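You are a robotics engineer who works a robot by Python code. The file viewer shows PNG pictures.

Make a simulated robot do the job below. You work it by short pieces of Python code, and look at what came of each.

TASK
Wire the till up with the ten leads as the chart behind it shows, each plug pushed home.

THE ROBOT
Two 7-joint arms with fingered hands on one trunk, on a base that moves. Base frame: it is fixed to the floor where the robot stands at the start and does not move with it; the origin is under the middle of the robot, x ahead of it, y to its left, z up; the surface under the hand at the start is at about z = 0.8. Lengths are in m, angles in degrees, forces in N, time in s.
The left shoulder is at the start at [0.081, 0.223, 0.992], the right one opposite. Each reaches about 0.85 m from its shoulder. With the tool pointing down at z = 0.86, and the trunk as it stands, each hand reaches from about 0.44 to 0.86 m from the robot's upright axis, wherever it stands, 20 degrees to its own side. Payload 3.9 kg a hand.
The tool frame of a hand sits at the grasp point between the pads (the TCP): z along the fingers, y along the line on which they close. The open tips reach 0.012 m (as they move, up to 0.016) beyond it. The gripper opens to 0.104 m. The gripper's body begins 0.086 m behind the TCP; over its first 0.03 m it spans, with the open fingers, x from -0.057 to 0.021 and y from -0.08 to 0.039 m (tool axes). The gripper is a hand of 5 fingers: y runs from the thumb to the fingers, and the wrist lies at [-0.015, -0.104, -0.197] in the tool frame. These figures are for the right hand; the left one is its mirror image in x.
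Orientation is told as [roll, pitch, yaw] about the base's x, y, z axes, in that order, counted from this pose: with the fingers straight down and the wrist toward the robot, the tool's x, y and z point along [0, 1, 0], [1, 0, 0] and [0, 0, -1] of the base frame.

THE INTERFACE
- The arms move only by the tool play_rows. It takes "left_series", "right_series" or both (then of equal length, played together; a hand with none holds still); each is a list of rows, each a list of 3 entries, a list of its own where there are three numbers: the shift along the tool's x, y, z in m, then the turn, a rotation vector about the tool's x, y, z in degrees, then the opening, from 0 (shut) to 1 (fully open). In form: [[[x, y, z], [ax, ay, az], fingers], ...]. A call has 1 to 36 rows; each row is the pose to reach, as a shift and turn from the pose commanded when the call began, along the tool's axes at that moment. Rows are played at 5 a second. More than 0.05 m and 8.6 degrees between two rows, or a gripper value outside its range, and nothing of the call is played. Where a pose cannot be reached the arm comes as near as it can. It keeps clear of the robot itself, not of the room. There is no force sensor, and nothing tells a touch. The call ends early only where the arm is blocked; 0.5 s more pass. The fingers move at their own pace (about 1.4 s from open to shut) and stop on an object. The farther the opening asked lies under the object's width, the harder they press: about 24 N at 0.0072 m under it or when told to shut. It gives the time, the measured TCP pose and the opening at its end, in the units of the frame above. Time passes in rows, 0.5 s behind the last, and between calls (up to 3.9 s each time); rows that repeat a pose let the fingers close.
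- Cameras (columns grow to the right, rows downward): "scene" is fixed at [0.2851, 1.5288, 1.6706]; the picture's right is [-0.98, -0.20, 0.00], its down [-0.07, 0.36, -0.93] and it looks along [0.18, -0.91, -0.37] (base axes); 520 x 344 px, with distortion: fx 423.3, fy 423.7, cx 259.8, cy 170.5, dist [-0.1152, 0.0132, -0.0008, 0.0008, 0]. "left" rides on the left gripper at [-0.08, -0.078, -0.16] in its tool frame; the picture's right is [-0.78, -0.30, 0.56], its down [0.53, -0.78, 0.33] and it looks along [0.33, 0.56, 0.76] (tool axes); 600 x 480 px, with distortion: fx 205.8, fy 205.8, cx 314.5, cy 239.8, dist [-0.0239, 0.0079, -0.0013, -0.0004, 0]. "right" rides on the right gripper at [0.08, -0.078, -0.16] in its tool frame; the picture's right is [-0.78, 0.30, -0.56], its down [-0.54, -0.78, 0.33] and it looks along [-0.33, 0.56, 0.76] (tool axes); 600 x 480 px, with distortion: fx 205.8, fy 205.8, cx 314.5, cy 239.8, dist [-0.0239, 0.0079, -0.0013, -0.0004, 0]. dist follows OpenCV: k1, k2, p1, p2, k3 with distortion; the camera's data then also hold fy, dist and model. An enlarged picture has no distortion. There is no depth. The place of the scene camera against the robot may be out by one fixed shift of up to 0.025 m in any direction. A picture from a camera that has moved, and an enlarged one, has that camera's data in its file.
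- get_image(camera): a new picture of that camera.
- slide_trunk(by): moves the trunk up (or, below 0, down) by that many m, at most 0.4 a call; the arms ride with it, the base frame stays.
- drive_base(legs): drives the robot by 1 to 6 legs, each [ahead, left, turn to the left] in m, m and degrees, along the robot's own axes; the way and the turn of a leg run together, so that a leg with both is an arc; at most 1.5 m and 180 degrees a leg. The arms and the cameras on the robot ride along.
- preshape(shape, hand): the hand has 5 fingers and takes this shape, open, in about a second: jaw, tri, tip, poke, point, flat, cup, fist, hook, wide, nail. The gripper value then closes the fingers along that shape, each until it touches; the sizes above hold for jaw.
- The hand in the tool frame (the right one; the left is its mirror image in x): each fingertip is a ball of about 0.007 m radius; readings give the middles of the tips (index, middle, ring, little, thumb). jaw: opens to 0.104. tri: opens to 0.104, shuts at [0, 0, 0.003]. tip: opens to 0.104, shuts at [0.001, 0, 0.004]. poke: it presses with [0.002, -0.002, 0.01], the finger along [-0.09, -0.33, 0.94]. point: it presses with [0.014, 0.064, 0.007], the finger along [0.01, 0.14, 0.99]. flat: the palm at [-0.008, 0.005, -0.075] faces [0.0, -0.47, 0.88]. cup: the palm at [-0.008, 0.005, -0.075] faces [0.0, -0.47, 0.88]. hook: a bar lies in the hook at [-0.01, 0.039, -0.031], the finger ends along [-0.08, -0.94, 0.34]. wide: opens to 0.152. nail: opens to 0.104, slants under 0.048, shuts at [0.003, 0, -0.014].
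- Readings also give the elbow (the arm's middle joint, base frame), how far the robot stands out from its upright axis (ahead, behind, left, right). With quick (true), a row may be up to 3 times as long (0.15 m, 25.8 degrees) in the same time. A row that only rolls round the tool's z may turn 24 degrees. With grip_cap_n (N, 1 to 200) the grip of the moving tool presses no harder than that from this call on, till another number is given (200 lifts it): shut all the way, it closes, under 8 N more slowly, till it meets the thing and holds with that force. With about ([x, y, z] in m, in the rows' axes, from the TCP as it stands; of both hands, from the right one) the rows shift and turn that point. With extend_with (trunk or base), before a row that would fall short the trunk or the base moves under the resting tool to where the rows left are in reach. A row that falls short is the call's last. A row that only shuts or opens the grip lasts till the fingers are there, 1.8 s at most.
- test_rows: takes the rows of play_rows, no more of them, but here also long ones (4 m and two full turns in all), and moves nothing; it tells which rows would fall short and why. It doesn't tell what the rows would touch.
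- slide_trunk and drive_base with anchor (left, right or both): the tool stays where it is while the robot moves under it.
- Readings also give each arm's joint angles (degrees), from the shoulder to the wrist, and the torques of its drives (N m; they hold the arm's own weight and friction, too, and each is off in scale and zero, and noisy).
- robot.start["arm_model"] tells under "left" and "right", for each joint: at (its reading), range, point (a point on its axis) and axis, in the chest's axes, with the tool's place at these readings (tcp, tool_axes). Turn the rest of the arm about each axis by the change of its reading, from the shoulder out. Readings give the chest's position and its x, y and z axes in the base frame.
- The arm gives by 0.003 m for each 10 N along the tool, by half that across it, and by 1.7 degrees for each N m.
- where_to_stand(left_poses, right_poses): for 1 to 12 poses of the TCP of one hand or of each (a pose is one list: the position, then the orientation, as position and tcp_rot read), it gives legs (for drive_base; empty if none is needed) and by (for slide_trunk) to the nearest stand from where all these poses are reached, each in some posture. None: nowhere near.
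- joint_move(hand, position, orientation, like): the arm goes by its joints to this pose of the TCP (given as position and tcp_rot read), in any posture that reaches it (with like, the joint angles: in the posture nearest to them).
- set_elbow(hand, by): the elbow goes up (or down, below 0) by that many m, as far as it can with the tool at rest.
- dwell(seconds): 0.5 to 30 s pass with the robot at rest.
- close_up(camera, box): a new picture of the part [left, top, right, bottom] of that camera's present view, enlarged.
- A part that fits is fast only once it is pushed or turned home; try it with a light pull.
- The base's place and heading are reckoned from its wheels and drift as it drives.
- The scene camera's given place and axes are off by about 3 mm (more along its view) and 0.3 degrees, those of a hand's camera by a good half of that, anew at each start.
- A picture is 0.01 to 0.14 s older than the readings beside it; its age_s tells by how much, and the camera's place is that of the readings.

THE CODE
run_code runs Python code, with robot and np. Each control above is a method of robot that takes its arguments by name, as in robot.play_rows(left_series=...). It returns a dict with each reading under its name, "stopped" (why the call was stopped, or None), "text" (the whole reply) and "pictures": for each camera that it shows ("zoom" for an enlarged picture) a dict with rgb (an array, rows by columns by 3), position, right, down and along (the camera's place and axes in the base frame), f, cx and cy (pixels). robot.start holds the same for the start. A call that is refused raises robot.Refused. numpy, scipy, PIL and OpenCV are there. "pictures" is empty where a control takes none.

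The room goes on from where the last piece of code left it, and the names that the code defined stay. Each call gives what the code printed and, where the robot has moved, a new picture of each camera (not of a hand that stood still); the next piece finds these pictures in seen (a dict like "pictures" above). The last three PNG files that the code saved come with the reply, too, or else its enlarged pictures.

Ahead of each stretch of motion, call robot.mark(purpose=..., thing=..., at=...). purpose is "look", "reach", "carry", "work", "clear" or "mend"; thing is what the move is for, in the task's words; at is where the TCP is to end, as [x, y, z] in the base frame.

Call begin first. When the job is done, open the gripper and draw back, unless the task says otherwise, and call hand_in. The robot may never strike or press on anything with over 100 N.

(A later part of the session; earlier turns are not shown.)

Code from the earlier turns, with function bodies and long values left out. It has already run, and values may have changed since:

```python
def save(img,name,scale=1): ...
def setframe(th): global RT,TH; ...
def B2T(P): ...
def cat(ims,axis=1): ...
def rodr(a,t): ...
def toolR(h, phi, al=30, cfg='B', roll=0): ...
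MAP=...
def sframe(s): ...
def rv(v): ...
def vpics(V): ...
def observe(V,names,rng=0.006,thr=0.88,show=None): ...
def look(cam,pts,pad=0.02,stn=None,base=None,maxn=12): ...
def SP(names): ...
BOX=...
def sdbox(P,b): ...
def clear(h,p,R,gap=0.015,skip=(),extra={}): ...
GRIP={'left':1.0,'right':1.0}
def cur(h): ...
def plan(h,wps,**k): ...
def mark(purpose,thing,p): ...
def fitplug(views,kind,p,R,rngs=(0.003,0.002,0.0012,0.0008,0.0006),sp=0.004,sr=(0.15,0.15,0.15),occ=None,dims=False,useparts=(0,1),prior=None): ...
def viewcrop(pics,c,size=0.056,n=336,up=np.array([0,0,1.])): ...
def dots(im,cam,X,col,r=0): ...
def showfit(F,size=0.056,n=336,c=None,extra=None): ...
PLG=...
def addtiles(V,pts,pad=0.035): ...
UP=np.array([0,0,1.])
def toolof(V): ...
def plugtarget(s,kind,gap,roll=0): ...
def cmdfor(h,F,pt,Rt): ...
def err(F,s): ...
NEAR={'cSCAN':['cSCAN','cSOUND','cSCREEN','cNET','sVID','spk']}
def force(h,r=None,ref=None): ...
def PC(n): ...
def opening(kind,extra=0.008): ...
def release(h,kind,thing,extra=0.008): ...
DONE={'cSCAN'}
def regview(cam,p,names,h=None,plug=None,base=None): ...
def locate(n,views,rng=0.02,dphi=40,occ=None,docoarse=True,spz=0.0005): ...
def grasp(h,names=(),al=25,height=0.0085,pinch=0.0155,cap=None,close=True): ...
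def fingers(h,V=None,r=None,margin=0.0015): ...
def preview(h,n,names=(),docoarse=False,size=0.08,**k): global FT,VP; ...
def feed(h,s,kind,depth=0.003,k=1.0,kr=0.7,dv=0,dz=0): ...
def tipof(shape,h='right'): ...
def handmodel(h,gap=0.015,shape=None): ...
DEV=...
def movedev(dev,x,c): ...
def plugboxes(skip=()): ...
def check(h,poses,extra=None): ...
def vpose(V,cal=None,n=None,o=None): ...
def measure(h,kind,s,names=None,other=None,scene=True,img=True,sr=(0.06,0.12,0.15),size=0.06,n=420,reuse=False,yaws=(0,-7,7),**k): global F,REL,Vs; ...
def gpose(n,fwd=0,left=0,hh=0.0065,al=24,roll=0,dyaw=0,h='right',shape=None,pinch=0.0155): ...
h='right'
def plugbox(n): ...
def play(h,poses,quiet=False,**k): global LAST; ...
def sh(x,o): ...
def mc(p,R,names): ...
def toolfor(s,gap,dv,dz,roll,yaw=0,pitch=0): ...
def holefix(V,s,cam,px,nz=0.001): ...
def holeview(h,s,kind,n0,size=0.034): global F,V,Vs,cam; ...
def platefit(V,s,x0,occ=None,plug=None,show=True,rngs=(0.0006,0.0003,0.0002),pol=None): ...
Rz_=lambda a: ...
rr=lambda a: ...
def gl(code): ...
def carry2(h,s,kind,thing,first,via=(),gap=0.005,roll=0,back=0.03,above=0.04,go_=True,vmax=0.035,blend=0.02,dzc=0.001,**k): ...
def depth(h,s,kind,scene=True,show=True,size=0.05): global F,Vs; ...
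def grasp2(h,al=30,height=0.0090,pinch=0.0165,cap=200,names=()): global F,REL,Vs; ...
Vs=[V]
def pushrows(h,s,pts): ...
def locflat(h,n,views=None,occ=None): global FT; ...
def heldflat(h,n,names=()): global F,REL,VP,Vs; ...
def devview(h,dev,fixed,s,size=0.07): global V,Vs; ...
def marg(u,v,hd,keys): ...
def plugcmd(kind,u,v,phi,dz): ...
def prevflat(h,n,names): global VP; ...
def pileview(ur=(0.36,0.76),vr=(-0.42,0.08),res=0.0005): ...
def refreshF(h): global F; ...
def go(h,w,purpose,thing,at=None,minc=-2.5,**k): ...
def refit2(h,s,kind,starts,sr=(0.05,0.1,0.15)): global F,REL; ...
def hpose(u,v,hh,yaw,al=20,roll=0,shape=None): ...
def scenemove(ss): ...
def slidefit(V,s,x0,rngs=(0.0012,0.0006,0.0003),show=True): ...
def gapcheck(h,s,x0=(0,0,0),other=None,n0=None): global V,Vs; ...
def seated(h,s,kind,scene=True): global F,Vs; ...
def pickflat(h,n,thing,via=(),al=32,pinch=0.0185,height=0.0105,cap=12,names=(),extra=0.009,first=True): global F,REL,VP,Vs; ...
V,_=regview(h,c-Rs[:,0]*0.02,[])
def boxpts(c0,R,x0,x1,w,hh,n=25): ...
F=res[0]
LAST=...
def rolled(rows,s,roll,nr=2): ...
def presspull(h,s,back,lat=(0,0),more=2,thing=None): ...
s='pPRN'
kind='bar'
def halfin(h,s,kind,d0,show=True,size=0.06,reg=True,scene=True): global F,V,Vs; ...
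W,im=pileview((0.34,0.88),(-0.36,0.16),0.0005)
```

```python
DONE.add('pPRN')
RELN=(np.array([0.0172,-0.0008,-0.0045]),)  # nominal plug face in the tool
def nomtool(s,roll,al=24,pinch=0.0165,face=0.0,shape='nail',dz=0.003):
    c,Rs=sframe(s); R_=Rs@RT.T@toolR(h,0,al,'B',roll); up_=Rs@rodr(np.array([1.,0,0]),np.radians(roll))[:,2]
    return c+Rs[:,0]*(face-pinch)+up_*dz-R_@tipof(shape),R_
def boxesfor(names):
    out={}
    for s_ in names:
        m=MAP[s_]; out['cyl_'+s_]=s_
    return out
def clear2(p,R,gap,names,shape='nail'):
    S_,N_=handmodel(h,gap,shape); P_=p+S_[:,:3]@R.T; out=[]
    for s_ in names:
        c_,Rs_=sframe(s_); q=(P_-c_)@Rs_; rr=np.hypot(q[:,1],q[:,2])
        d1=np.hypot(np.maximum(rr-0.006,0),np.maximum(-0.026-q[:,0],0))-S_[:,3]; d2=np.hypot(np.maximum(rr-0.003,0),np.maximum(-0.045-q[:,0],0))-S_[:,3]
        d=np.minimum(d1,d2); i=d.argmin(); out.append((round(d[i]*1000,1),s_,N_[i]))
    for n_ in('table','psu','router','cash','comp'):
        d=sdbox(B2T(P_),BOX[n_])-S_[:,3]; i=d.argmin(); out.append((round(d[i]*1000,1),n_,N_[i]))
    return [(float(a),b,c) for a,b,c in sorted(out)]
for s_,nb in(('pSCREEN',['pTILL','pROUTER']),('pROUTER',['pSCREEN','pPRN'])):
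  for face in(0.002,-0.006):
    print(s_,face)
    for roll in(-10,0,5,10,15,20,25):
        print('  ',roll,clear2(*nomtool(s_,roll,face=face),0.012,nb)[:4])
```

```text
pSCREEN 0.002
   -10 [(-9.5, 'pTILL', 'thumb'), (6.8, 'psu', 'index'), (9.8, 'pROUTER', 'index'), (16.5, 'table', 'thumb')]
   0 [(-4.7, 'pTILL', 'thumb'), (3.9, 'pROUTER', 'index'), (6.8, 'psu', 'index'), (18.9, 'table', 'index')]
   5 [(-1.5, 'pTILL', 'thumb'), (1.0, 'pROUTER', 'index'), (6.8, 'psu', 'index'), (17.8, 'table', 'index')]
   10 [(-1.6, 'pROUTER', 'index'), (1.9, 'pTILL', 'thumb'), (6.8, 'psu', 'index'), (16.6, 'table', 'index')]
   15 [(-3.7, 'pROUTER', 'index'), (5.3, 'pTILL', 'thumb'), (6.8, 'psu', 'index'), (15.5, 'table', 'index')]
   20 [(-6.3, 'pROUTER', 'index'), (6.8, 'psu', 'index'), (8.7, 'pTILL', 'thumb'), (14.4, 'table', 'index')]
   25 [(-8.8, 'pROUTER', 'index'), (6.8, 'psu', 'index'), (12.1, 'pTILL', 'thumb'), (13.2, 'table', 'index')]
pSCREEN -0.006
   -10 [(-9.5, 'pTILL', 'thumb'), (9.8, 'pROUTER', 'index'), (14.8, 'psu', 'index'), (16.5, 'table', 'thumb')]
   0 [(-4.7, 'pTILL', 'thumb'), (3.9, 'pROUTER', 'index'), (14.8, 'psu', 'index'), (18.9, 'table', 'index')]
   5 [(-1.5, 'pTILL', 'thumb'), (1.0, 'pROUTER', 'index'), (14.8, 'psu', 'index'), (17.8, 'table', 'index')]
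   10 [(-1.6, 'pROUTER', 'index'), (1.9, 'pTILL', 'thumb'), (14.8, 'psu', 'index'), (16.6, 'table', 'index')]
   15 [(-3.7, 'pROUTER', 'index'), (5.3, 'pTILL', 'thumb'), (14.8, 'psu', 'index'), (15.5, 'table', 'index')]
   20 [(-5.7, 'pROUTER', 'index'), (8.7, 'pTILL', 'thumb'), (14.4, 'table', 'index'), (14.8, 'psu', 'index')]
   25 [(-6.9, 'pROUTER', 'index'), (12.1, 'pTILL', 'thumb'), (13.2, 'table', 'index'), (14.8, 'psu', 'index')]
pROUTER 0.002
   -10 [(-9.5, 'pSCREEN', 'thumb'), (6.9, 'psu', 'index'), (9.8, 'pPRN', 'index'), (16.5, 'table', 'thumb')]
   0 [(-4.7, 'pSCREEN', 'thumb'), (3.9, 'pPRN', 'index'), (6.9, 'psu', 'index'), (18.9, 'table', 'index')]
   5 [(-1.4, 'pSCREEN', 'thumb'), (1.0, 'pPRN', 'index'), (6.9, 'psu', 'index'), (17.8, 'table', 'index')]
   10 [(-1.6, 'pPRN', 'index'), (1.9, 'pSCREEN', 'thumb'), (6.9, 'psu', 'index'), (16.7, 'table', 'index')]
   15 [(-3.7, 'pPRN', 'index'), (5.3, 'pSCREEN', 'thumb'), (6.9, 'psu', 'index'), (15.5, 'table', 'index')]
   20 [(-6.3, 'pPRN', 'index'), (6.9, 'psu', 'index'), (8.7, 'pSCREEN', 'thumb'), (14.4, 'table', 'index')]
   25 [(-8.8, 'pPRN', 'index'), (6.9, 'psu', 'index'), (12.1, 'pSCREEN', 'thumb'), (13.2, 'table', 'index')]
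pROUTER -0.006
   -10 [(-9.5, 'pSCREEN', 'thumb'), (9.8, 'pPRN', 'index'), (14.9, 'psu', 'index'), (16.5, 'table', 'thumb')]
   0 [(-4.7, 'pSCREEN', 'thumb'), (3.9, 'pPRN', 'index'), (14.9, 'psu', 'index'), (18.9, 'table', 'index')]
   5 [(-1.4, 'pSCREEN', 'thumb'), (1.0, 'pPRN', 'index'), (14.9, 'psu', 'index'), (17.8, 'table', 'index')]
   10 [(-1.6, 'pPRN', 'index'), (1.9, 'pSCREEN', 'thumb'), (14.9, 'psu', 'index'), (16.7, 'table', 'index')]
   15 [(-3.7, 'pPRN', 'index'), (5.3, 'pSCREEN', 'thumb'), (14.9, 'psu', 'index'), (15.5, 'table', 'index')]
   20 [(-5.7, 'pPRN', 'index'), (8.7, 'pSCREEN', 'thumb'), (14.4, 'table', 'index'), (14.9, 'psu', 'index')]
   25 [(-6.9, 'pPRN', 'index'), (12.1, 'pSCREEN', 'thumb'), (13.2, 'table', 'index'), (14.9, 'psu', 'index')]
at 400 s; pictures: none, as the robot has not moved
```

```python
PLG['K3a']=('bar',0.450,-0.029,145);PLG['K3b']=('bar',0.441,-0.075,145); ims=[]
for n in('K3a','K3b'):
    Wn=look('scene',PC(n),0.04); G=locate(n,[vpics(Wn)],rng=0.012,dphi=20); ims.append(showfit(G,0.08,300))
save(cat(ims),'a.png')
n='K3b'; cp,cR=cur(h); g=opening('bar',0.010); phi=PLG[n][3]
w=[(cp-cR[:,2]*0.012+UP*0.020-RT[:,0]*0.004,cR,g),hpose(0.76,-0.15,0.10,15,24,-8)+(g,),hpose(0.60,-0.11,0.12,phi*0.55,24,0)+(g,),gpose(n,-0.01,0,0.085,dyaw=-12)+(g,),gpose(n,0,0,0.05)+(g,),gpose(n,0,0,0.028)+(g,)]
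poses=plan(h,w,blend=0.03); t=check(h,poses); print(t['text'][:600])
```

```text
K3a score 0.66 centre [449.8 -24.8 804.7] ypr [147.   -0.6  -0. ] [(111, 0.24)]
K3b score 0.62 centre [440.6 -69.5 804.6] ypr [ 1.475e+02 -6.000e-01  1.000e-01] [(110, 0.24)]
25 rows; min clear ((14.0, 'cash', 'index'), 2) end (20.2, 'table', 'index') | every row is in reach
every row is in reach
right fingertips at the last pose, as now bent (base frame): [[0.412, -0.179, 0.827], [0.424, -0.208, 0.864], [0.435, -0.223, 0.863], [0.443, -0.233, 0.863], [0.398, -0.194, 0.828]]
at 400 s; pictures: scene, a.png
```

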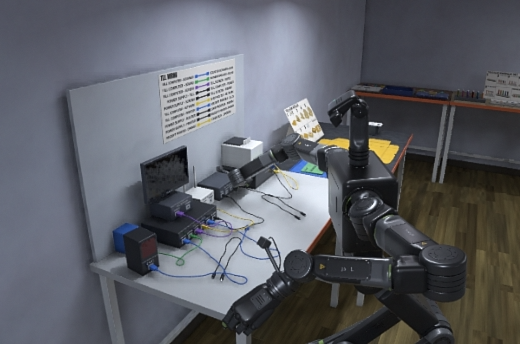

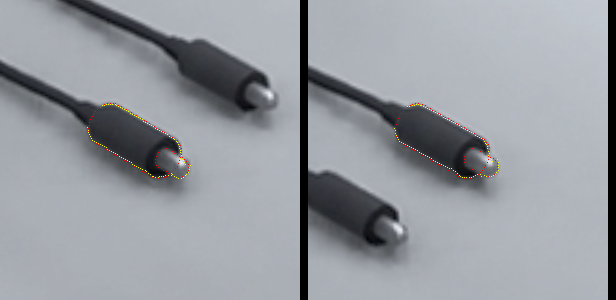

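```python
release(h,'bar','plug in supply PRINTER',0.006)
cp,cR=cur(h)
w=[(cp-cR[:,2]*0.012+UP*0.020-RT[:,0]*0.004,cR,GRIP[h]),hpose(0.76,-0.15,0.10,15,24,-8)+(g,),hpose(0.60,-0.11,0.12,phi*0.55,24,0)+(g,),gpose(n,-0.01,0,0.085,dyaw=-12)+(g,),gpose(n,0,0,0.05)+(g,),gpose(n,0,0,0.028)+(g,)]
r=go(h,w,'reach','black lead for supply ROUTER',at=gpose(n)[0],blend=0.03)
```

```text
right t 401.8 at [ 834.  -182.   813.7] err [-0.2  1.3  0.8] [0.  0.1 0. ] gap 18.6 idx [  2.5  17.1 -14.2] th [  2.  -17.4 -14. ] q [85, 68, -114, 69, -142, 82, -33] 
   F [-2.7  2.1  0.7]
25 rows; min clear ((15.2, 'cash', 'index'), 2) end (20.2, 'table', 'index') | every row is in reach
right t 408.2 at [440.6 -69.2 813.8] err [ 1.1 -0.5  1. ] [-0.1  0.1 -0.2] gap 22.0 idx [  2.9  18.7 -12.6] th [  2.7 -18.3 -15.6] q [-6, 123, -75, 113, -147, -49, -134] 
   F [-1.1 -1.6  1. ]
at 408 s; pictures: scene, right
```

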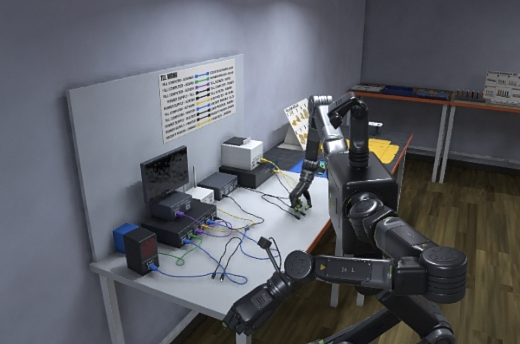

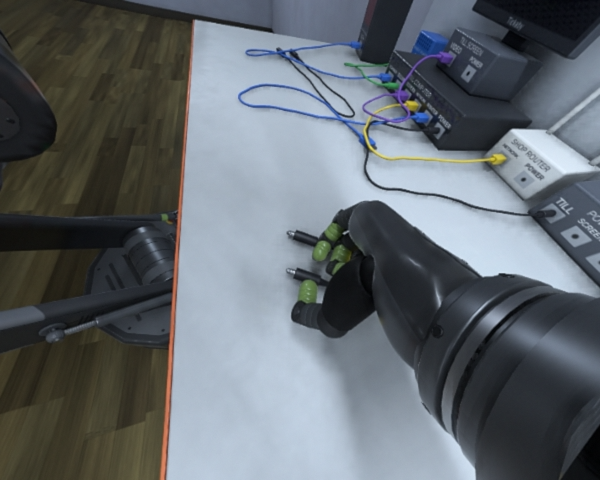

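```python
if r is True:
    a=preview(h,n,[],docoarse=True,rng=0.008,dphi=10); print(LAST['right_fingertips'],LAST['right_finger_gap'])
    c,Rs=sframe('pPRN'); W=look('scene',c-Rs[:,0]*0.018,0.03); G=fitplug([vpics(W)],'bar',c,Rs,sp=np.array([0.003,0.0005,0.0005]),sr=(0.02,0.03,0.03),useparts=(0,),rngs=(0.0015,0.001)); err(G,'pPRN')
    save(cat([a,showfit(G,0.06,360,extra=SP(['pPRN']))]),'a.png')
```

```text
[] [0. 0. 0.]
K3b score 0.43 centre [439.6 -68.2 804.1] ypr [1.483e+02 1.000e-01 0.000e+00] [(174, 0.02)]
[[0.0029, 0.0187, -0.0126], [-0.0089, -0.0036, -0.0474], [-0.0256, -0.0067, -0.0557], [-0.0351, -0.0097, -0.062], [0.0027, -0.0183, -0.0156]] 0.022
  vs pPRN tip [10.44 -0.44  0.46] face 0.9 ypr [-1.7 -0.9  0. ] sd [0.24 0.51 0.25] [0.6 0.8 1.4] [(97, 0.1)]
at 408 s; pictures: a.png
```

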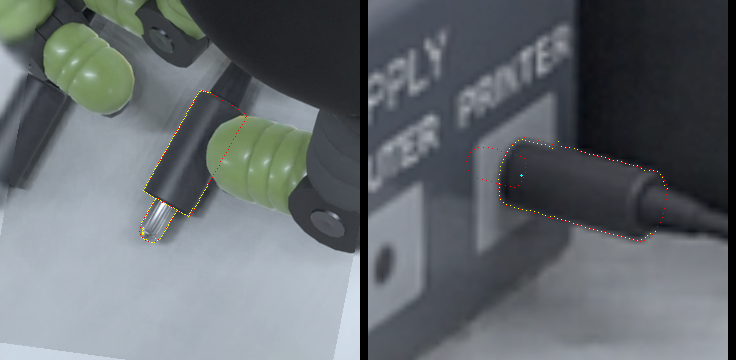

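```python
save(grasp(h,[],al=24,height=0.0064,pinch=0.0170,cap=8),'a.png'); print(LAST['right_fingertips'],LAST['right_finger_gap'])
s='pROUTER'
poses=carry2(h,s,'bar','black lead to supply ROUTER',first=[(0,0,0.012),(-0.005,0,0.04)],via=[(0.53,-0.05,0.875,0.35),(0.68,-0.085,0.875,0.85)],gap=0.004,roll=-3,above=0.012,back=0.035,vmax=0.035,blend=0.02,go_=False)
```

```text
move [  1.    0.6 -19.8]
right t 410.8 at [441.9 -67.8 793.6] err [1.3 0.4 0.5] [-0.   0.  -0.2] gap 5.6 idx [  4.4   8.1 -13.5] th [  3.  -12.8 -15.3] q [-7, 120, -73, 111, -148, -48, -134] 
   F [ 0.  -1.1 -1.2]
  dF [ 1.1  0.5 -2.3]
bar [429.1 -62.5 803.6] ypr [150.6   0.4  -0. ] sd [0.15 0.15 0.43] [0.6 0.7 0.4] [(138, 0.04)] [25.6 11.9 11.9  9.5  5.4  5.4]
  in hand [16.6 -1.6 -3.8] tool z 793.4
[[0.0044, 0.0081, -0.0135], [-0.0089, -0.0039, -0.0544], [-0.0247, -0.0079, -0.0623], [-0.0357, -0.007, -0.0673], [0.003, -0.0128, -0.0153]] 0.0056
27 rows; min clear ((7.2, 'plug_pPRN', 'index'), 26) end (7.2, 'plug_pPRN', 'index') | every row is in reach
at 411 s; pictures: scene, right, a.png
```

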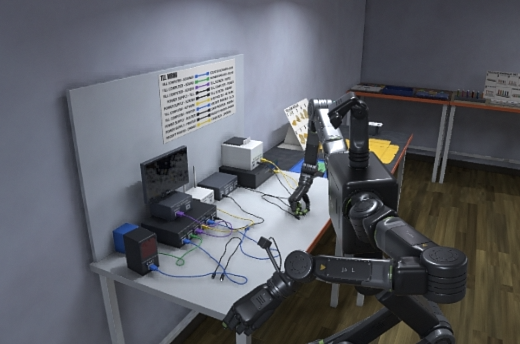

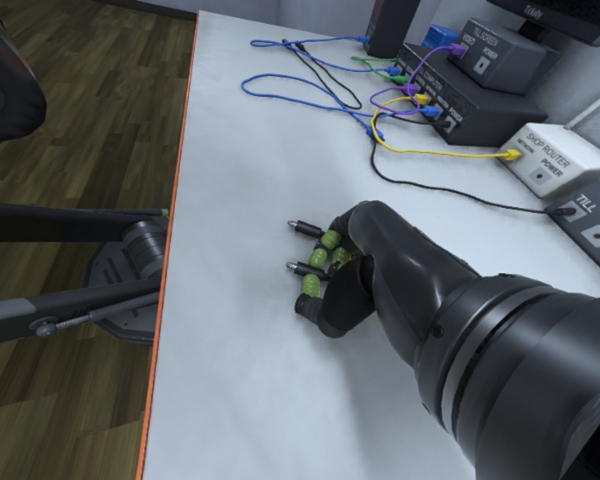

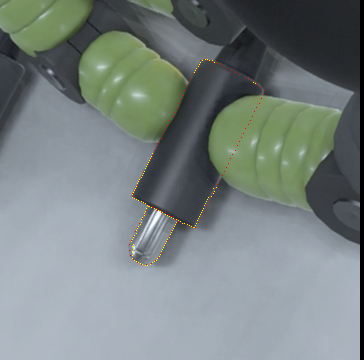

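```python
r=carry2(h,s,'bar','black lead to supply ROUTER',first=[(0,0,0.012),(-0.005,0,0.04)],via=[(0.53,-0.05,0.875,0.35),(0.68,-0.085,0.875,0.85)],gap=0.005,roll=-3,above=0.012,back=0.035,vmax=0.035,blend=0.02,grip_cap_n=11); print(r is True)
```

```text
27 rows; min clear ((7.8, 'plug_pPRN', 'index'), 26) end (7.8, 'plug_pPRN', 'index') | every row is in reach
right t 417.7 at [ 822.  -135.6  813.2] err [0.9 0.6 0.1] [0.  0.3 0. ] gap 4.9 idx [  3.8   8.1 -12.7] th [  2.9 -13.1 -16.1] q [98, 73, -123, 80, -131, 76, -30] 
   F [-4.7  2.7  3.2]
True
at 418 s; pictures: scene, right
```

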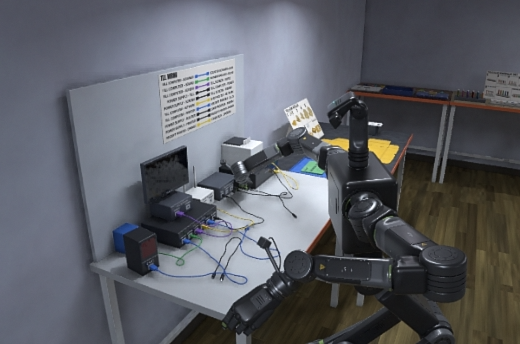

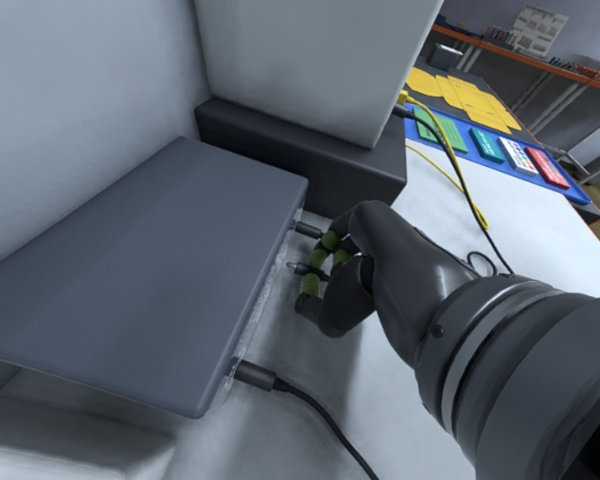

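```python
if r is True: e=measure(h,kind,s,names=['pROUTER','pSCREEN']); RFREE=LAST
```

```text
own [] [-0.0, 2.1, -0.3] [0.01, 0.01, -0.1] (64, 0.029)
  vs pROUTER tip [-4.66  1.83 -0.09] face -14.1 ypr [-0.1 -3.1 -3.3] sd [0.07 0.27 0.5 ] [0.6 0.7 0.4] [(139, 0.07)]
  scene [-0.5, 0.1, -0.5] (26, 0.031)
  vs pROUTER tip [-4.67  2.03  0.28] face -14.2 ypr [-1.5 -0.8 -3.3] sd [0.04 0.14 0.26] [0.6 0.6 0.3] [(134, 0.05), (33, 0.24)]
  in hand [16.8 -1.7 -3.9] actual-cmd [-0.8  1.7 -0.6]
at 418 s; pictures: a.png
```

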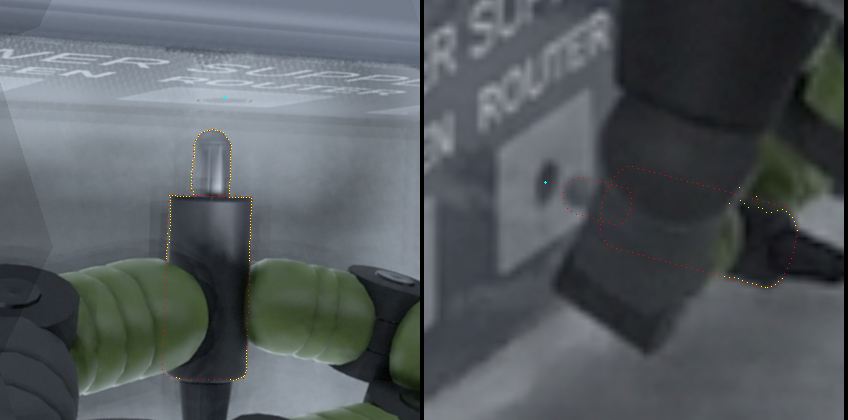

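```python
rows=feed(h,s,kind,depth=0.0065)
mark('work','push the black plug home in supply ROUTER',rows[-1][0]+sframe(s)[1][:,0]*0.008)
play(h,rows); f_=force(h,LAST,RFREE)[0]; print(f_)
if f_[0]<7.5:
    play(h,pushrows(h,s,[[0.7,0.2,0],[2.7,0.6,0],[5,1.2,0],[7.2,1.7,0],[9,2.1,0]]),grip_cap_n=200); print(force(h,LAST,RFREE)[0])
```

```text
right t 419.2 at [ 830.8 -138.5  814. ] err [-1.4  0.2  1. ] [-0.4  0.2 -0. ] gap 4.6 idx [  3.8   8.1 -12.7] th [  1.7 -12.4 -14.5] q [98, 72, -122, 77, -130, 74, -32] 
   F [1.6 1.3 0.8]
[ 6.3 -1.4 -2.4]
right t 420.5 at [ 835.5 -137.9  813.2] err [-5.7 -1.2  0.2] [-0.5  0.2 -0.1] gap 4.0 idx [  3.8   8.1 -12.7] th [ -0.3 -12.3 -16.4] q [98, 71, -122, 75, -129, 74, -33] 
   F [8.1 2.8 2.2]
[12.7  0.1 -0.9]
at 421 s; pictures: scene, right
```

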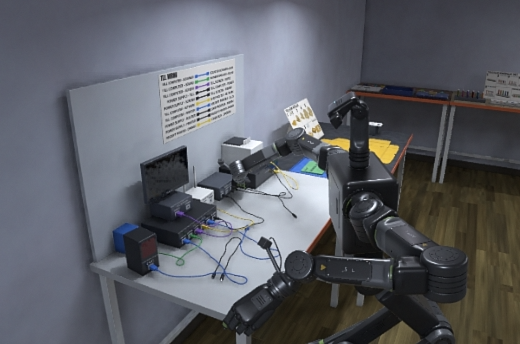

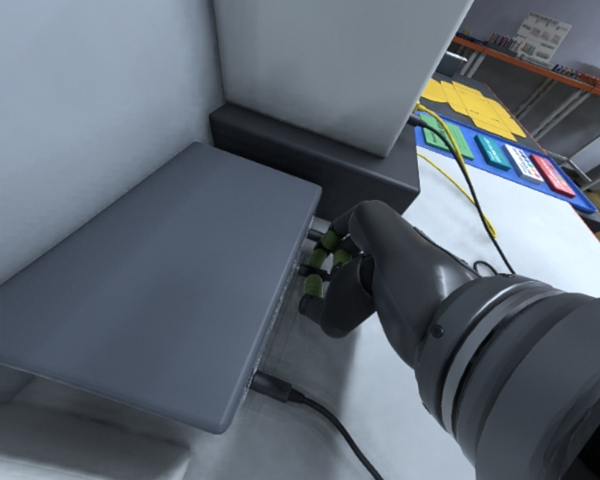

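```python
halfin(h,s,kind,(0,-1.5,-3,-4.5,-6),size=0.05,reg=False,scene=True)
```

```text
vs pROUTER tip [ 6.33  0.09 -2.46] face -3.2 ypr [2.3 0.6 0. ] sd [0.16 0.25 0.52] [0.6 1.1 0.6] [(89, 0.08), (15, 0.56)]
   index on plug [-12.8  -8.2   5.1]
   thumb on plug [-16.8  12.5   5.6]
at 421 s; pictures: a.png
```

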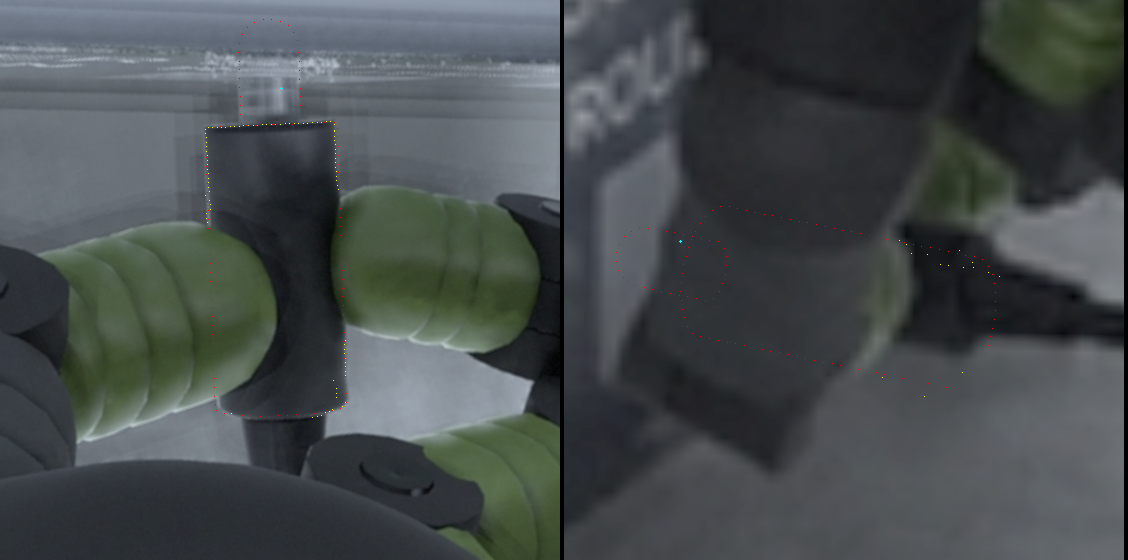

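```python
play(h,pushrows(h,s,[[1.5,0.8,0],[3.5,1.4,0],[5.5,1.8,0],[7,2.0,0]])); print(force(h,LAST,RFREE)[0])
```

```text
right t 421.5 at [ 840.7 -136.   814.3] err [-7.5 -1.3  1.3] [-0.4  0.4 -0.5] gap 4.0 idx [  3.8   8.1 -12.7] th [ -0.3 -12.3 -16.4] q [97, 70, -122, 73, -128, 73, -33] 
   F [12.8  3.2  3.1]
[17.3  0.5  0.1]
at 422 s; pictures: scene, right
```

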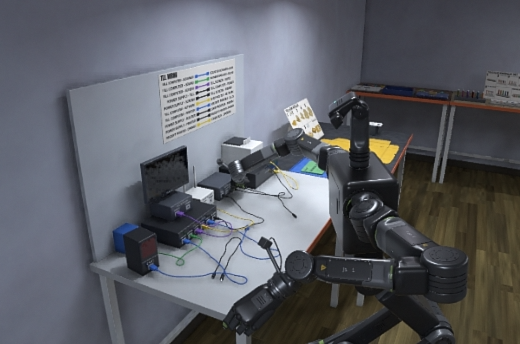

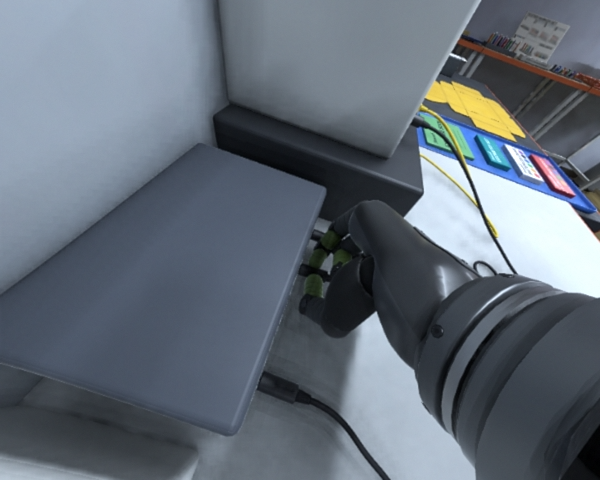

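```python
halfin(h,s,kind,(3,1.5,0,-1.5,-3),size=0.05,reg=False,scene=False)
W=look('scene',SP(['pSCREEN','pTILL']),0.03); W['obs']={}
observe(W,['pSCREEN'],rng=0.01,thr=0.8); print(W['obs'])
```

```text
vs pROUTER tip [10.94 -0.14 -1.61] face 1.5 ypr [ 2.5 -2.3  0. ] sd [0.16 0.24 0.54] [0.6 1.5 0.9] [(78, 0.06)]
   index on plug [-11.9  -7.6   6.3]
   thumb on plug [-15.8  13.2   7. ]
{'pSCREEN': array([-0.07782819,  0.04990898,  0.99571676])}
at 422 s; pictures: a.png
```

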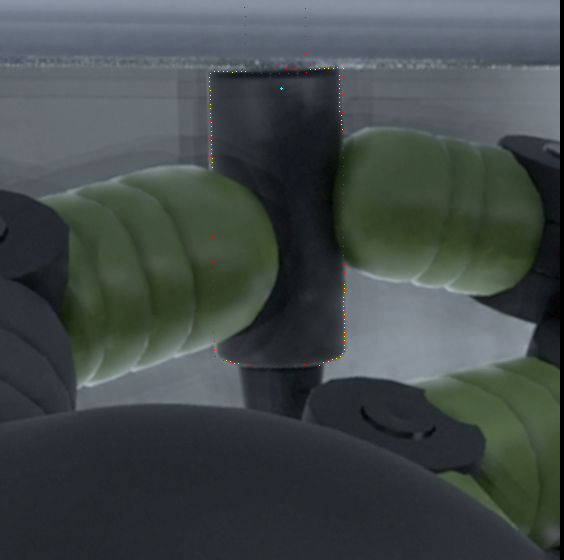

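```python
presspull(h,s,10.0,(-2.3,0.0),0,'supply ROUTER')
```

```text
right t 422.5 at [ 838.2 -135.9  813.9] err [-0.   1.   0.9] [-0.5  0.1  0.1] gap 3.6 idx [  3.8   8.1 -12.7] th [  1. -12. -15.] q [97, 71, -122, 75, -130, 74, -33] 
   F [-2.6  3.8  3.1]
[ 2.1  1.1 -0.1]
at 423 s; pictures: scene
```

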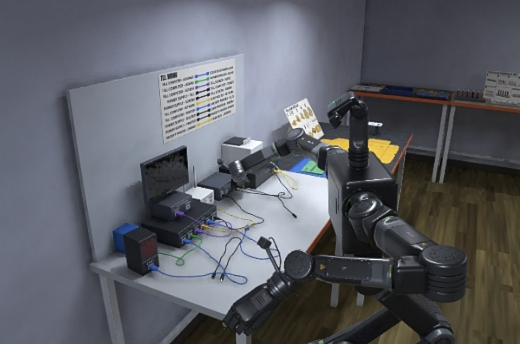

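```python
halfin(h,s,kind,(3,1.5,0,-1.5,-3),size=0.05,reg=False,scene=False)
W,im=pileview((0.34,0.88),(-0.36,0.16),0.0005); save(im,'b.png')
```

```text
vs pROUTER tip [ 9.3  -0.74 -0.94] face -0.2 ypr [-1.1  0.1  0.1] sd [0.17 0.28 0.6 ] [0.6 1.2 0.6] [(91, 0.06)]
   index on plug [-13.1  -8.4   5.1]
   thumb on plug [-16.6  11.7   4.8]
at 423 s; pictures: a.png, b.png
```

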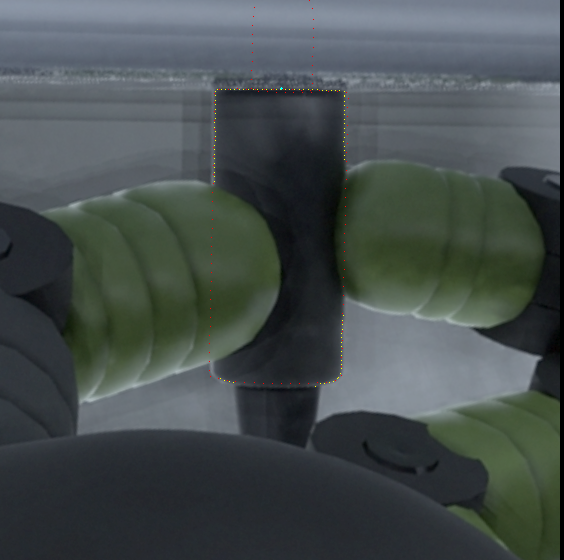

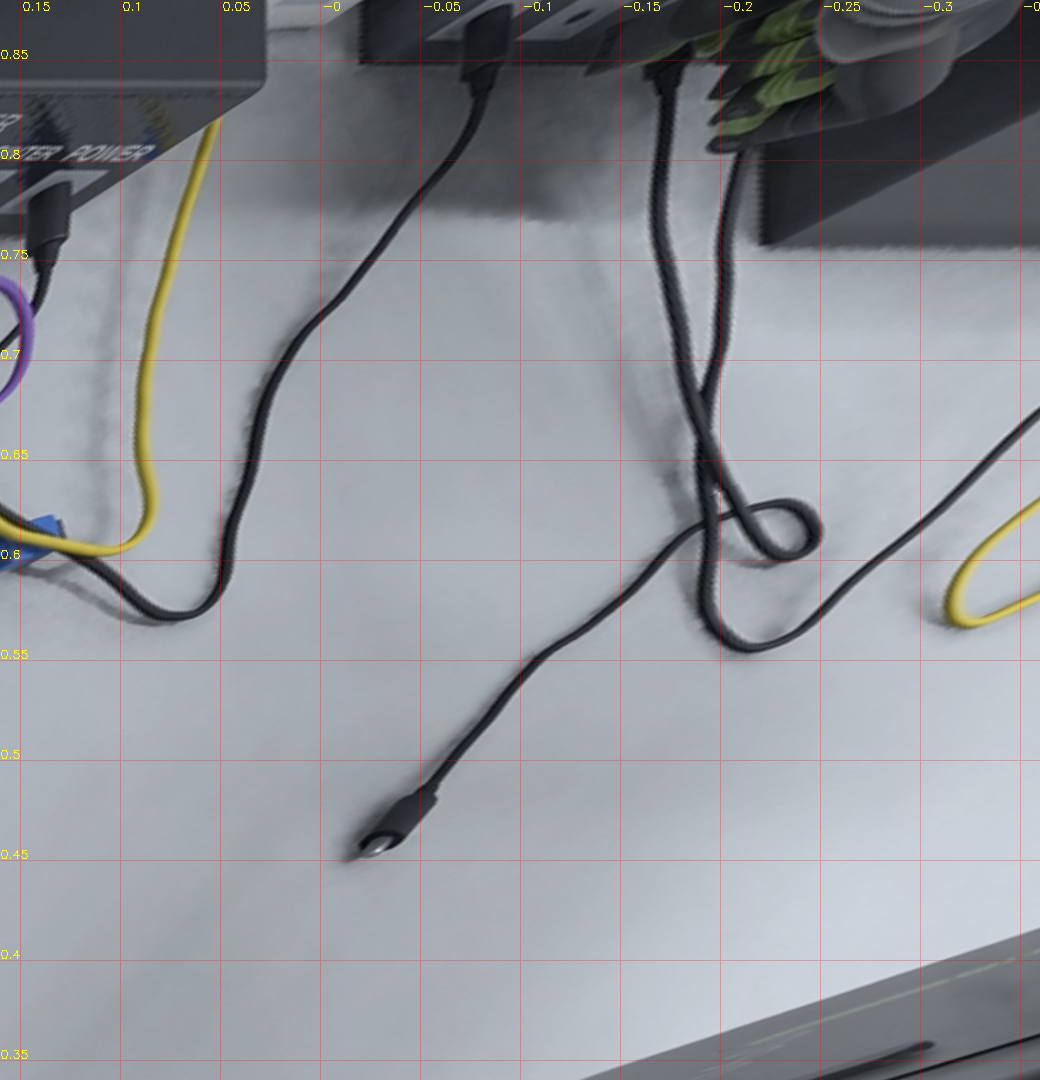

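```python
PLG['K3a']=('bar',0.468,-0.040,135); n='K3a'
Wn=look('scene',PC(n),0.04); G=locate(n,[vpics(Wn)],rng=0.012,dphi=25); a=showfit(G,0.08,400)
def sceneuv(s):
    W=look('scene',SP([s]),0.03); W['obs']={}; observe(W,[s],rng=0.012,thr=0.75)
    if s not in W['obs']: print(s,'not seen'); return None
    p_,R_=vpose(W); d=R_@W['obs'][s]; t=(MAP[s][2]-p_[2])/d[2]; X=B2T(p_+t*d); print(s,'seen at',(X*1000).round(1),'map',(np.array(MAP[s][:3])*1000).round(1),MAP[s][3]); return X,W
for s_ in('pSCREEN','rPOW','sPOW','prDATA'): o=sceneuv(s_)
W=look('scene',SP(['rPOW']),0.04); b,cm=viewcrop(vpics(W),SP(['rPOW'])[0],0.12,400); dots(b,cm,SP(['rPOW','rNET']),(0,255,255),1)
save(cat([a,b]),'a.png'); print(DEV)
```

```text
K3a score 0.69 centre [467.8 -36.1 804.6] ypr [ 1.376e+02 -9.000e-01  1.000e-01] [(103, 0.25)]
pSCREEN seen at [849.2 -91.8 822.7] map [848.7 -91.1 822.7] -0.41260114421057187
rPOW seen at [866.1  27.2 822.7] map [869.6  28.1 822.7] 0.0
sPOW seen at [835.9 248.2 892.6] map [835.6 250.3 892.6] -3.24
prDATA not seen
{'comp': (['cSCAN', 'cSOUND', 'cSCREEN', 'cNET', 'cPRN', 'cPOW'], ['comp']), 'stand': (['sVID', 'sPOW'], ['stand', 'mon']), 'router': (['rNET', 'rPOW'], ['router', 'ant1', 'ant2']), 'psu': (['pTILL', 'pSCREEN', 'pROUTER', 'pPRN'], ['psu']), 'printer': (['prDATA', 'prPOW', 'prOPEN'], ['printer']), 'speaker': (['spk'], ['speaker']), 'cash': (['cash'], ['cash'])}
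at 423 s; pictures: a.png
```

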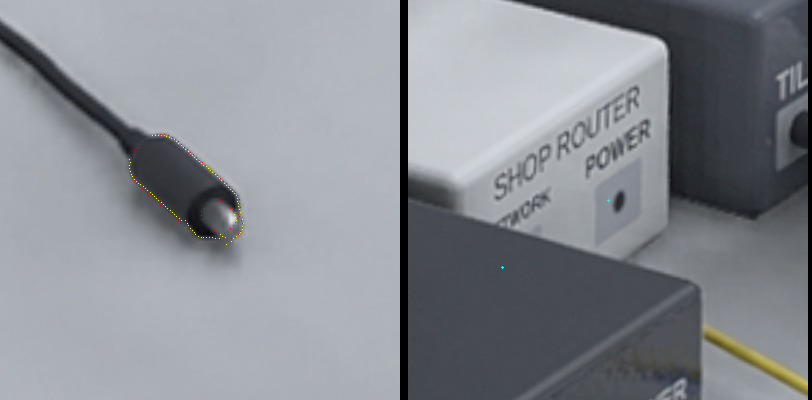

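```python
movedev('router',[-0.0037,-0.0003,0],np.array(MAP['rPOW'][:3]))
play(h,pushrows(h,s,[[-1.8,-0.5,0],[-3.2,-0.9,0]])); print(force(h,LAST,RFREE)[0])
release(h,'bar','plug in supply ROUTER',0.007); DONE.add('pROUTER')
cp,cR=cur(h); phi=PLG[n][3]; g=opening('bar',0.010)
w=[(cp-cR[:,2]*0.012+UP*0.020-RT[:,0]*0.003,cR,GRIP[h]),hpose(0.76,-0.115,0.10,15,24,0)+(g,),hpose(0.61,-0.08,0.12,phi*0.55,24,0)+(g,),gpose(n,-0.01,0,0.085,dyaw=-12)+(g,),gpose(n,0,0,0.05)+(g,),gpose(n,0,0,0.028)+(g,)]
r=go(h,w,'reach','black lead for router POWER',at=gpose(n)[0],blend=0.03)
```

```text
right t 423.4 at [ 838.6 -137.1  814. ] err [3.6 0.8 1. ] [-0.1 -0.1  0.1] gap 3.0 idx [  3.8   8.1 -12.7] th [  1.9 -12.  -14.8] q [98, 71, -123, 76, -129, 73, -32] 
   F [-7.5  3.2  1.3]
[-2.8  0.5 -1.9]
right t 425.0 at [ 834.5 -138.1  814.5] err [-0.5 -0.2  1.5] [-0.2 -0.1 -0. ] gap 19.7 idx [  3.1  17.7 -13.9] th [  3.6 -17.5 -15.7] q [98, 71, -123, 76, -129, 73, -32] 
   F [-4.1  2.   1.7]
23 rows; min clear ((20.2, 'table', 'index'), 22) end (20.2, 'table', 'index') | every row is in reach
right t 431.8 at [466.8 -34.7 813.8] err [-0.1  0.4  1. ] [-0. -0. -0.] gap 22.1 idx [  2.5  19.  -13.9] th [  2.7 -19.5 -14.2] q [6, 122, -76, 118, -147, -38, -124] 
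   F [-1.2 -1.8 -0.2]
at 432 s; pictures: scene, right
```

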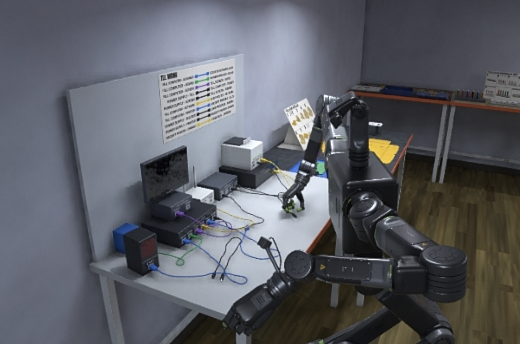

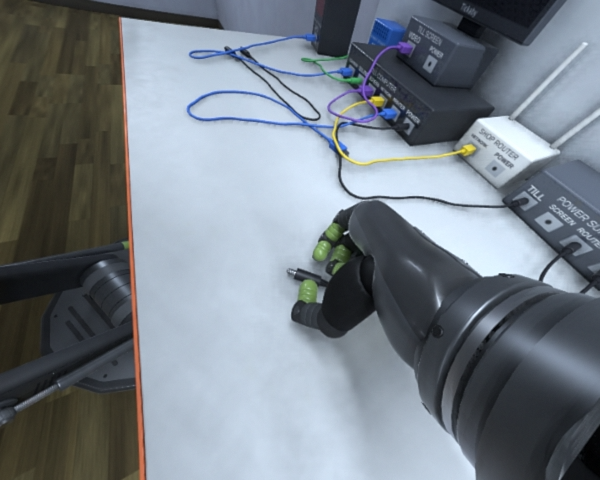

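```python
def scenecheck(s,kind):
    c,Rs=sframe(s); W=look('scene',c-Rs[:,0]*0.018,0.03); G=fitplug([vpics(W)],kind,c,Rs,sp=np.array([0.003,0.0005,0.0005]),sr=(0.02,0.03,0.03),useparts=(0,),rngs=(0.0015,0.001)); err(G,s); return showfit(G,0.06,360,extra=SP([s]))
if r is True:
    a=preview(h,n,[],docoarse=True,rng=0.008,dphi=10); print(LAST['right_fingertips'],LAST['right_finger_gap'])
    save(cat([a,scenecheck('pROUTER','bar')]),'a.png')
```

```text
[] [0. 0. 0.]
K3a score 0.43 centre [466.5 -34.2 804.7] ypr [ 1.386e+02 -1.000e-01  0.000e+00] [(175, 0.02)]
[[0.0025, 0.019, -0.0139], [-0.0096, -0.0045, -0.0472], [-0.0249, -0.0069, -0.0559], [-0.0357, -0.0092, -0.0626], [0.0027, -0.0195, -0.0142]] 0.0221
  vs pROUTER tip [ 9.81 -0.36  0.29] face 0.3 ypr [-0.8  0.5 -0. ] sd [0.24 0.5  0.26] [0.6 0.8 1.4] [(96, 0.24)]
at 432 s; pictures: a.png
```

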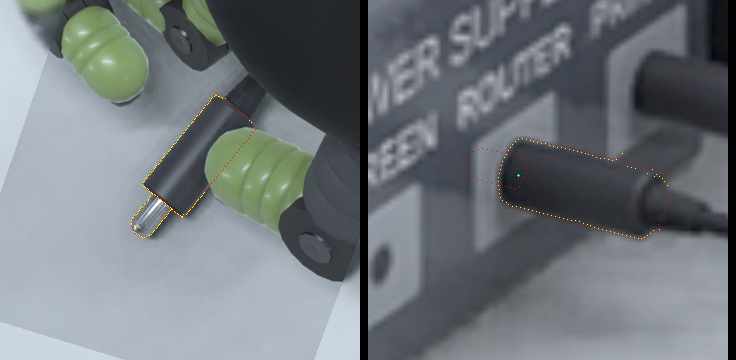

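```python
save(grasp(h,[],al=24,height=0.0064,pinch=0.0175,cap=8),'a.png'); print(LAST['right_fingertips'],LAST['right_finger_gap'])
s='rPOW'
for roll in(-8,-4,0,4,8,12):
    pt,Rp=plugtarget(s,'bar',-0.0095-0.006,roll); p_,R_=cmdfor(h,F,pt,Rp)
    print(roll,clear(h,p_,R_,0.012,extra=plugboxes(),skip=('router',))[:4])
```

```text
move [  2.1   0.  -22.3]
right t 433.5 at [468.7 -33.6 794.2] err [-0.2  1.5  3.7] [ 0.1 -0.2 -0.3] gap 13.0 idx [  3.3  10.6 -14.1] th [  3.2 -14.6 -15.9] q [2, 118, -74, 116, -145, -38, -127] 
   F [-1.5 -1.6 -6.4]
  dF [-0.3  0.2 -6.4]
bar [458.4 -25.7 803.6] ypr [138.2   0.2  -0. ] sd [0.17 0.14 0.43] [0.6 0.7 0.4] [(149, 0.03)] [25.6 11.9 11.9  9.5  5.4  5.4]
  in hand [18.1  0.2 -4.2] tool z 792.4
[[0.0033, 0.0106, -0.0141], [-0.0096, -0.0045, -0.0472], [-0.0249, -0.0069, -0.0559], [-0.0357, -0.0092, -0.0626], [0.0032, -0.0146, -0.0159]] 0.013
-8 [(-10.5, 'mon', 'cam'), (-1.7, 'plug_rNET', 'thumb'), (5.3, 'boot_rNET', 'thumb'), (5.4, 'psu', 'index')]
-4 [(-3.4, 'mon', 'cam'), (-0.2, 'plug_rNET', 'thumb'), (2.9, 'psu', 'index'), (6.9, 'boot_rNET', 'thumb')]
0 [(0.7, 'psu', 'index'), (1.2, 'plug_rNET', 'thumb'), (6.6, 'mon', 'cam'), (8.9, 'boot_rNET', 'thumb')]
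4 [(-1.1, 'psu', 'index'), (2.2, 'plug_rNET', 'thumb'), (10.5, 'boot_rNET', 'thumb'), (16.0, 'table', 'index')]
8 [(-2.6, 'psu', 'index'), (3.8, 'plug_rNET', 'thumb'), (12.1, 'boot_rNET', 'thumb'), (15.1, 'table', 'index')]
12 [(-3.5, 'psu', 'index'), (5.9, 'plug_rNET', 'thumb'), (13.9, 'boot_rNET', 'thumb'), (14.2, 'table', 'index')]
at 434 s; pictures: scene, right, a.png
```

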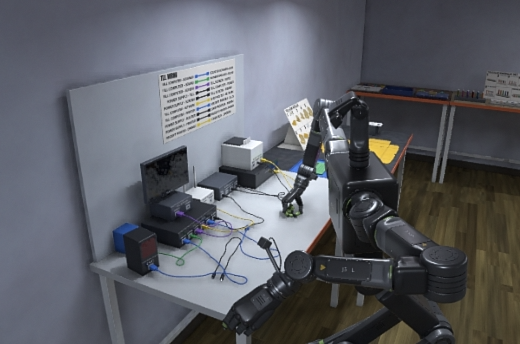

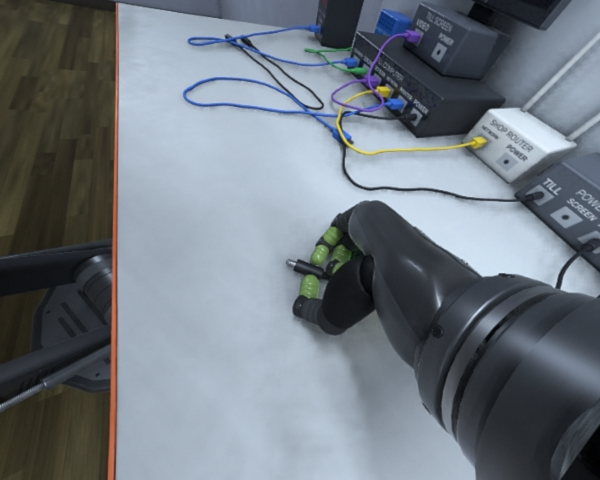

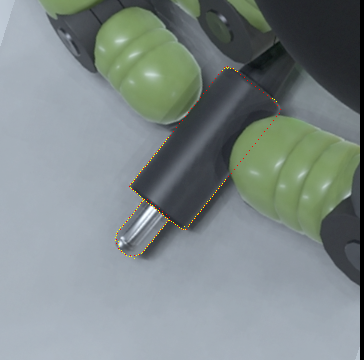

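```python
print(robot.get_image(camera=h).get('right_finger_gap'))
r=carry2(h,s,'bar','black lead to router POWER',first=[(0,0,0.010),(-0.005,0,0.04)],via=[(0.56,-0.01,0.875,0.35),(0.71,0.015,0.875,0.9)],gap=0.005,roll=2,above=0.016,back=0.04,vmax=0.035,blend=0.02,grip_cap_n=11); print(r is True)
```

```text
None
26 rows; min clear ((5.4, 'plug_rNET', 'thumb'), 25) end (5.4, 'plug_rNET', 'thumb') | every row is in reach
right t 440.1 at [837.9  27.  811.8] err [ 0.6 -1.1  1.3] [-0.1  0.  -0.2] gap 5.4 idx [  3.8   9.7 -12.9] th [  3.1 -11.7 -15.3] q [88, 58, -106, 79, -128, 86, -24] 
   F [-4.6  1.7  3.8]
True
at 440 s; pictures: scene, right
```

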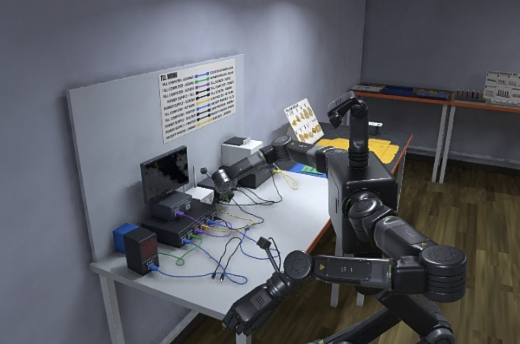

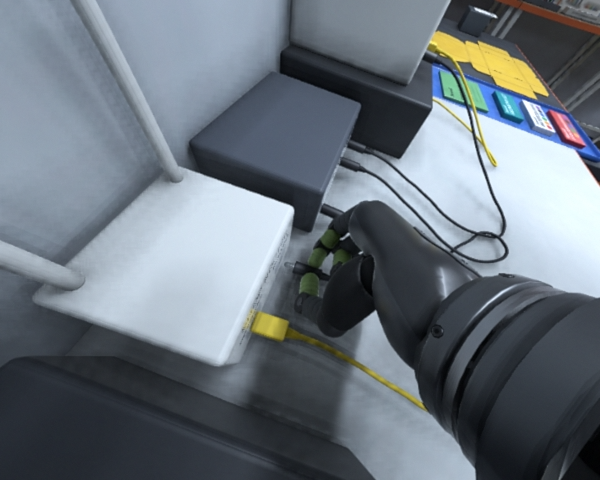

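```python
if r is True: e=measure(h,kind,s,names=['rPOW','pSCREEN']); RFREE=LAST
```

```text
own [] [-1.1, 0.5, -0.3] [0.01, -0.0, -0.09] (63, 0.15)
  vs rPOW tip [-4.62  2.19 -3.86] face -14.1 ypr [ 3.5 -2.4  1.9] sd [0.07 0.22 0.5 ] [0.6 0.7 0.4] [(146, 0.06)]
  scene [0.0, 0.0, -0.4] (37, 0.105)
  vs rPOW tip [-4.7   2.62 -2.87] face -14.2 ypr [ 3.3 -1.8  1.9] sd [0.07 0.14 0.34] [0.6 0.7 0.4] [(154, 0.07), (18, 0.27)]
  in hand [18.1 -2.1 -2.9] actual-cmd [-1.  -0.1 -1.1]
at 441 s; pictures: a.png
```

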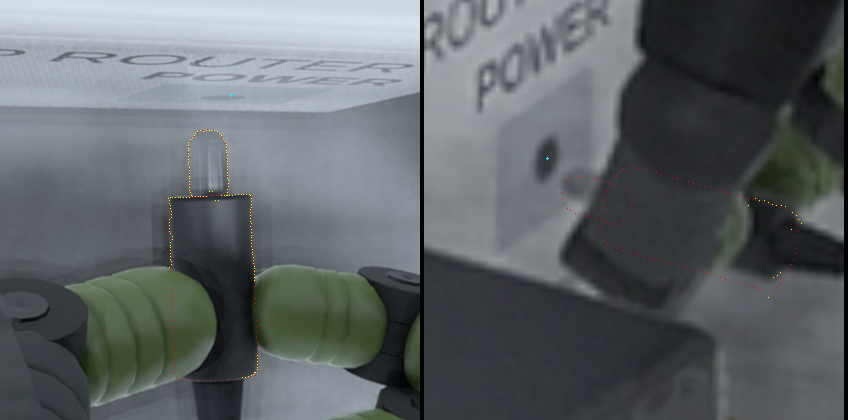

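```python
c,Rs=sframe(s); cc=c-Rs[:,0]*0.008
V=Vs[0]; W=look('scene',cc,0.026)
a1,c1=viewcrop(vpics(V),cc,0.03,600,up=RT[:,0]); a2,c2=viewcrop(vpics(W),cc,0.06,600)
def stretch(a):
    a=a.astype(float); lo,hi=np.percentile(a,1),np.percentile(a,99.5); return np.clip((a-lo)/(hi-lo)*255,0,255).astype(np.uint8)
a1=stretch(a1);a2=stretch(a2); dots(a1,c1,SP([s]),(0,255,255),1); dots(a2,c2,SP([s]),(0,255,255),1)
save(cat([a1,a2]),'a.png')
```

```text
at 441 s; pictures: a.png
```

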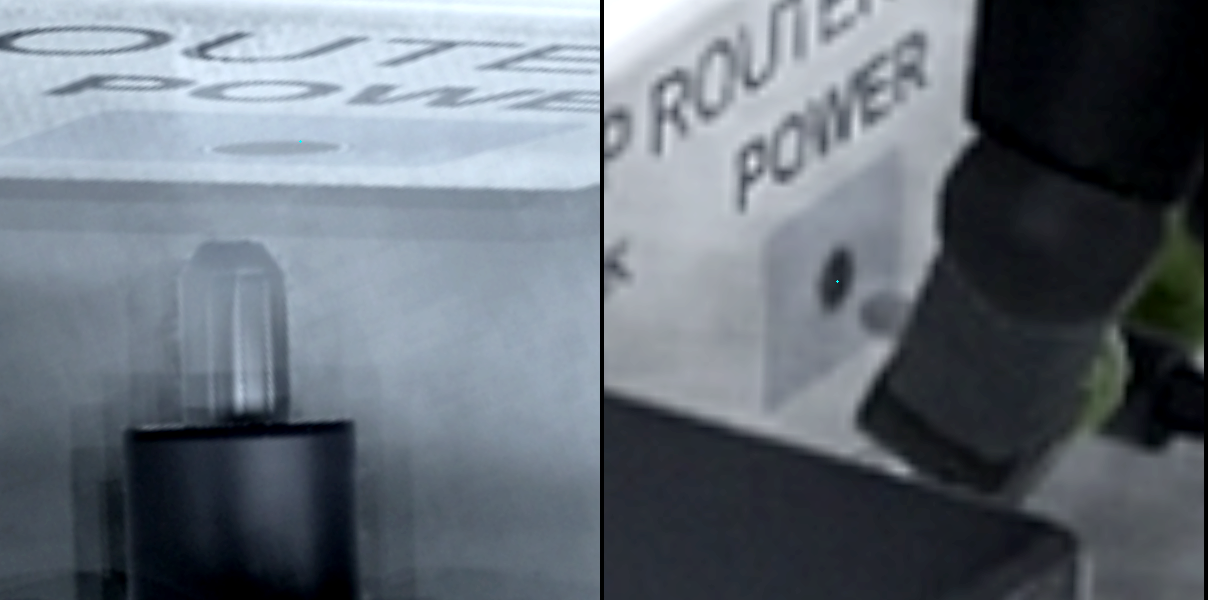

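```python
def ray(cm,px):
    d=cm['along']+cm['right']*(px[0]-cm['cx'])/cm['f']+cm['down']*(px[1]-cm['cy'])/cm['f']; return d/np.linalg.norm(d)
def reltri(s,obs):
    """obs: (cam, hole px, point px, weight); the point in the socket's frame, mm"""
    c,Rs=sframe(s); A_=[];b_=[]
    for cm,ph,pp,w_ in obs:
        dh=ray(cm,ph); C_=c-dh*np.linalg.norm(c-cm['position']); d=ray(cm,pp); M=(np.eye(3)-np.outer(d,d))*w_; A_.append(M); b_.append(M@C_)
    X=np.linalg.lstsq(np.vstack(A_),np.concatenate(b_),rcond=None)[0]; print('res',[(np.linalg.norm(M@X-b)*1000).round(2) for M,b in zip(A_,b_)]); return Rs.T@(X-c)*1000
x=reltri(s,[(c1,(277,148),(232,293),1),(c2,(232,278),(285,308),0.4)]); print('sphere centre',x.round(2))
print('cam',(Rs.T@(c1['position']-c)*1000).round(0))
# heading of the router from its plate
V,_=regview(h,c-Rs[:,0]*0.005,[]); addtiles(V,SP([s]),0.025); xx,im=slidefit(V,s,[0,0,0],rngs=(0.002,0.0012,0.0006,0.0003)); save(im,'a.png')
```

```text
res [np.float64(0.05), np.float64(0.13)]
sphere centre [-7.37  2.13 -0.65]
cam [-24.  76. 172.]
  plate rPOW [1.5 1.8] 1.57 res 0.089 65
at 441 s; pictures: a.png
```

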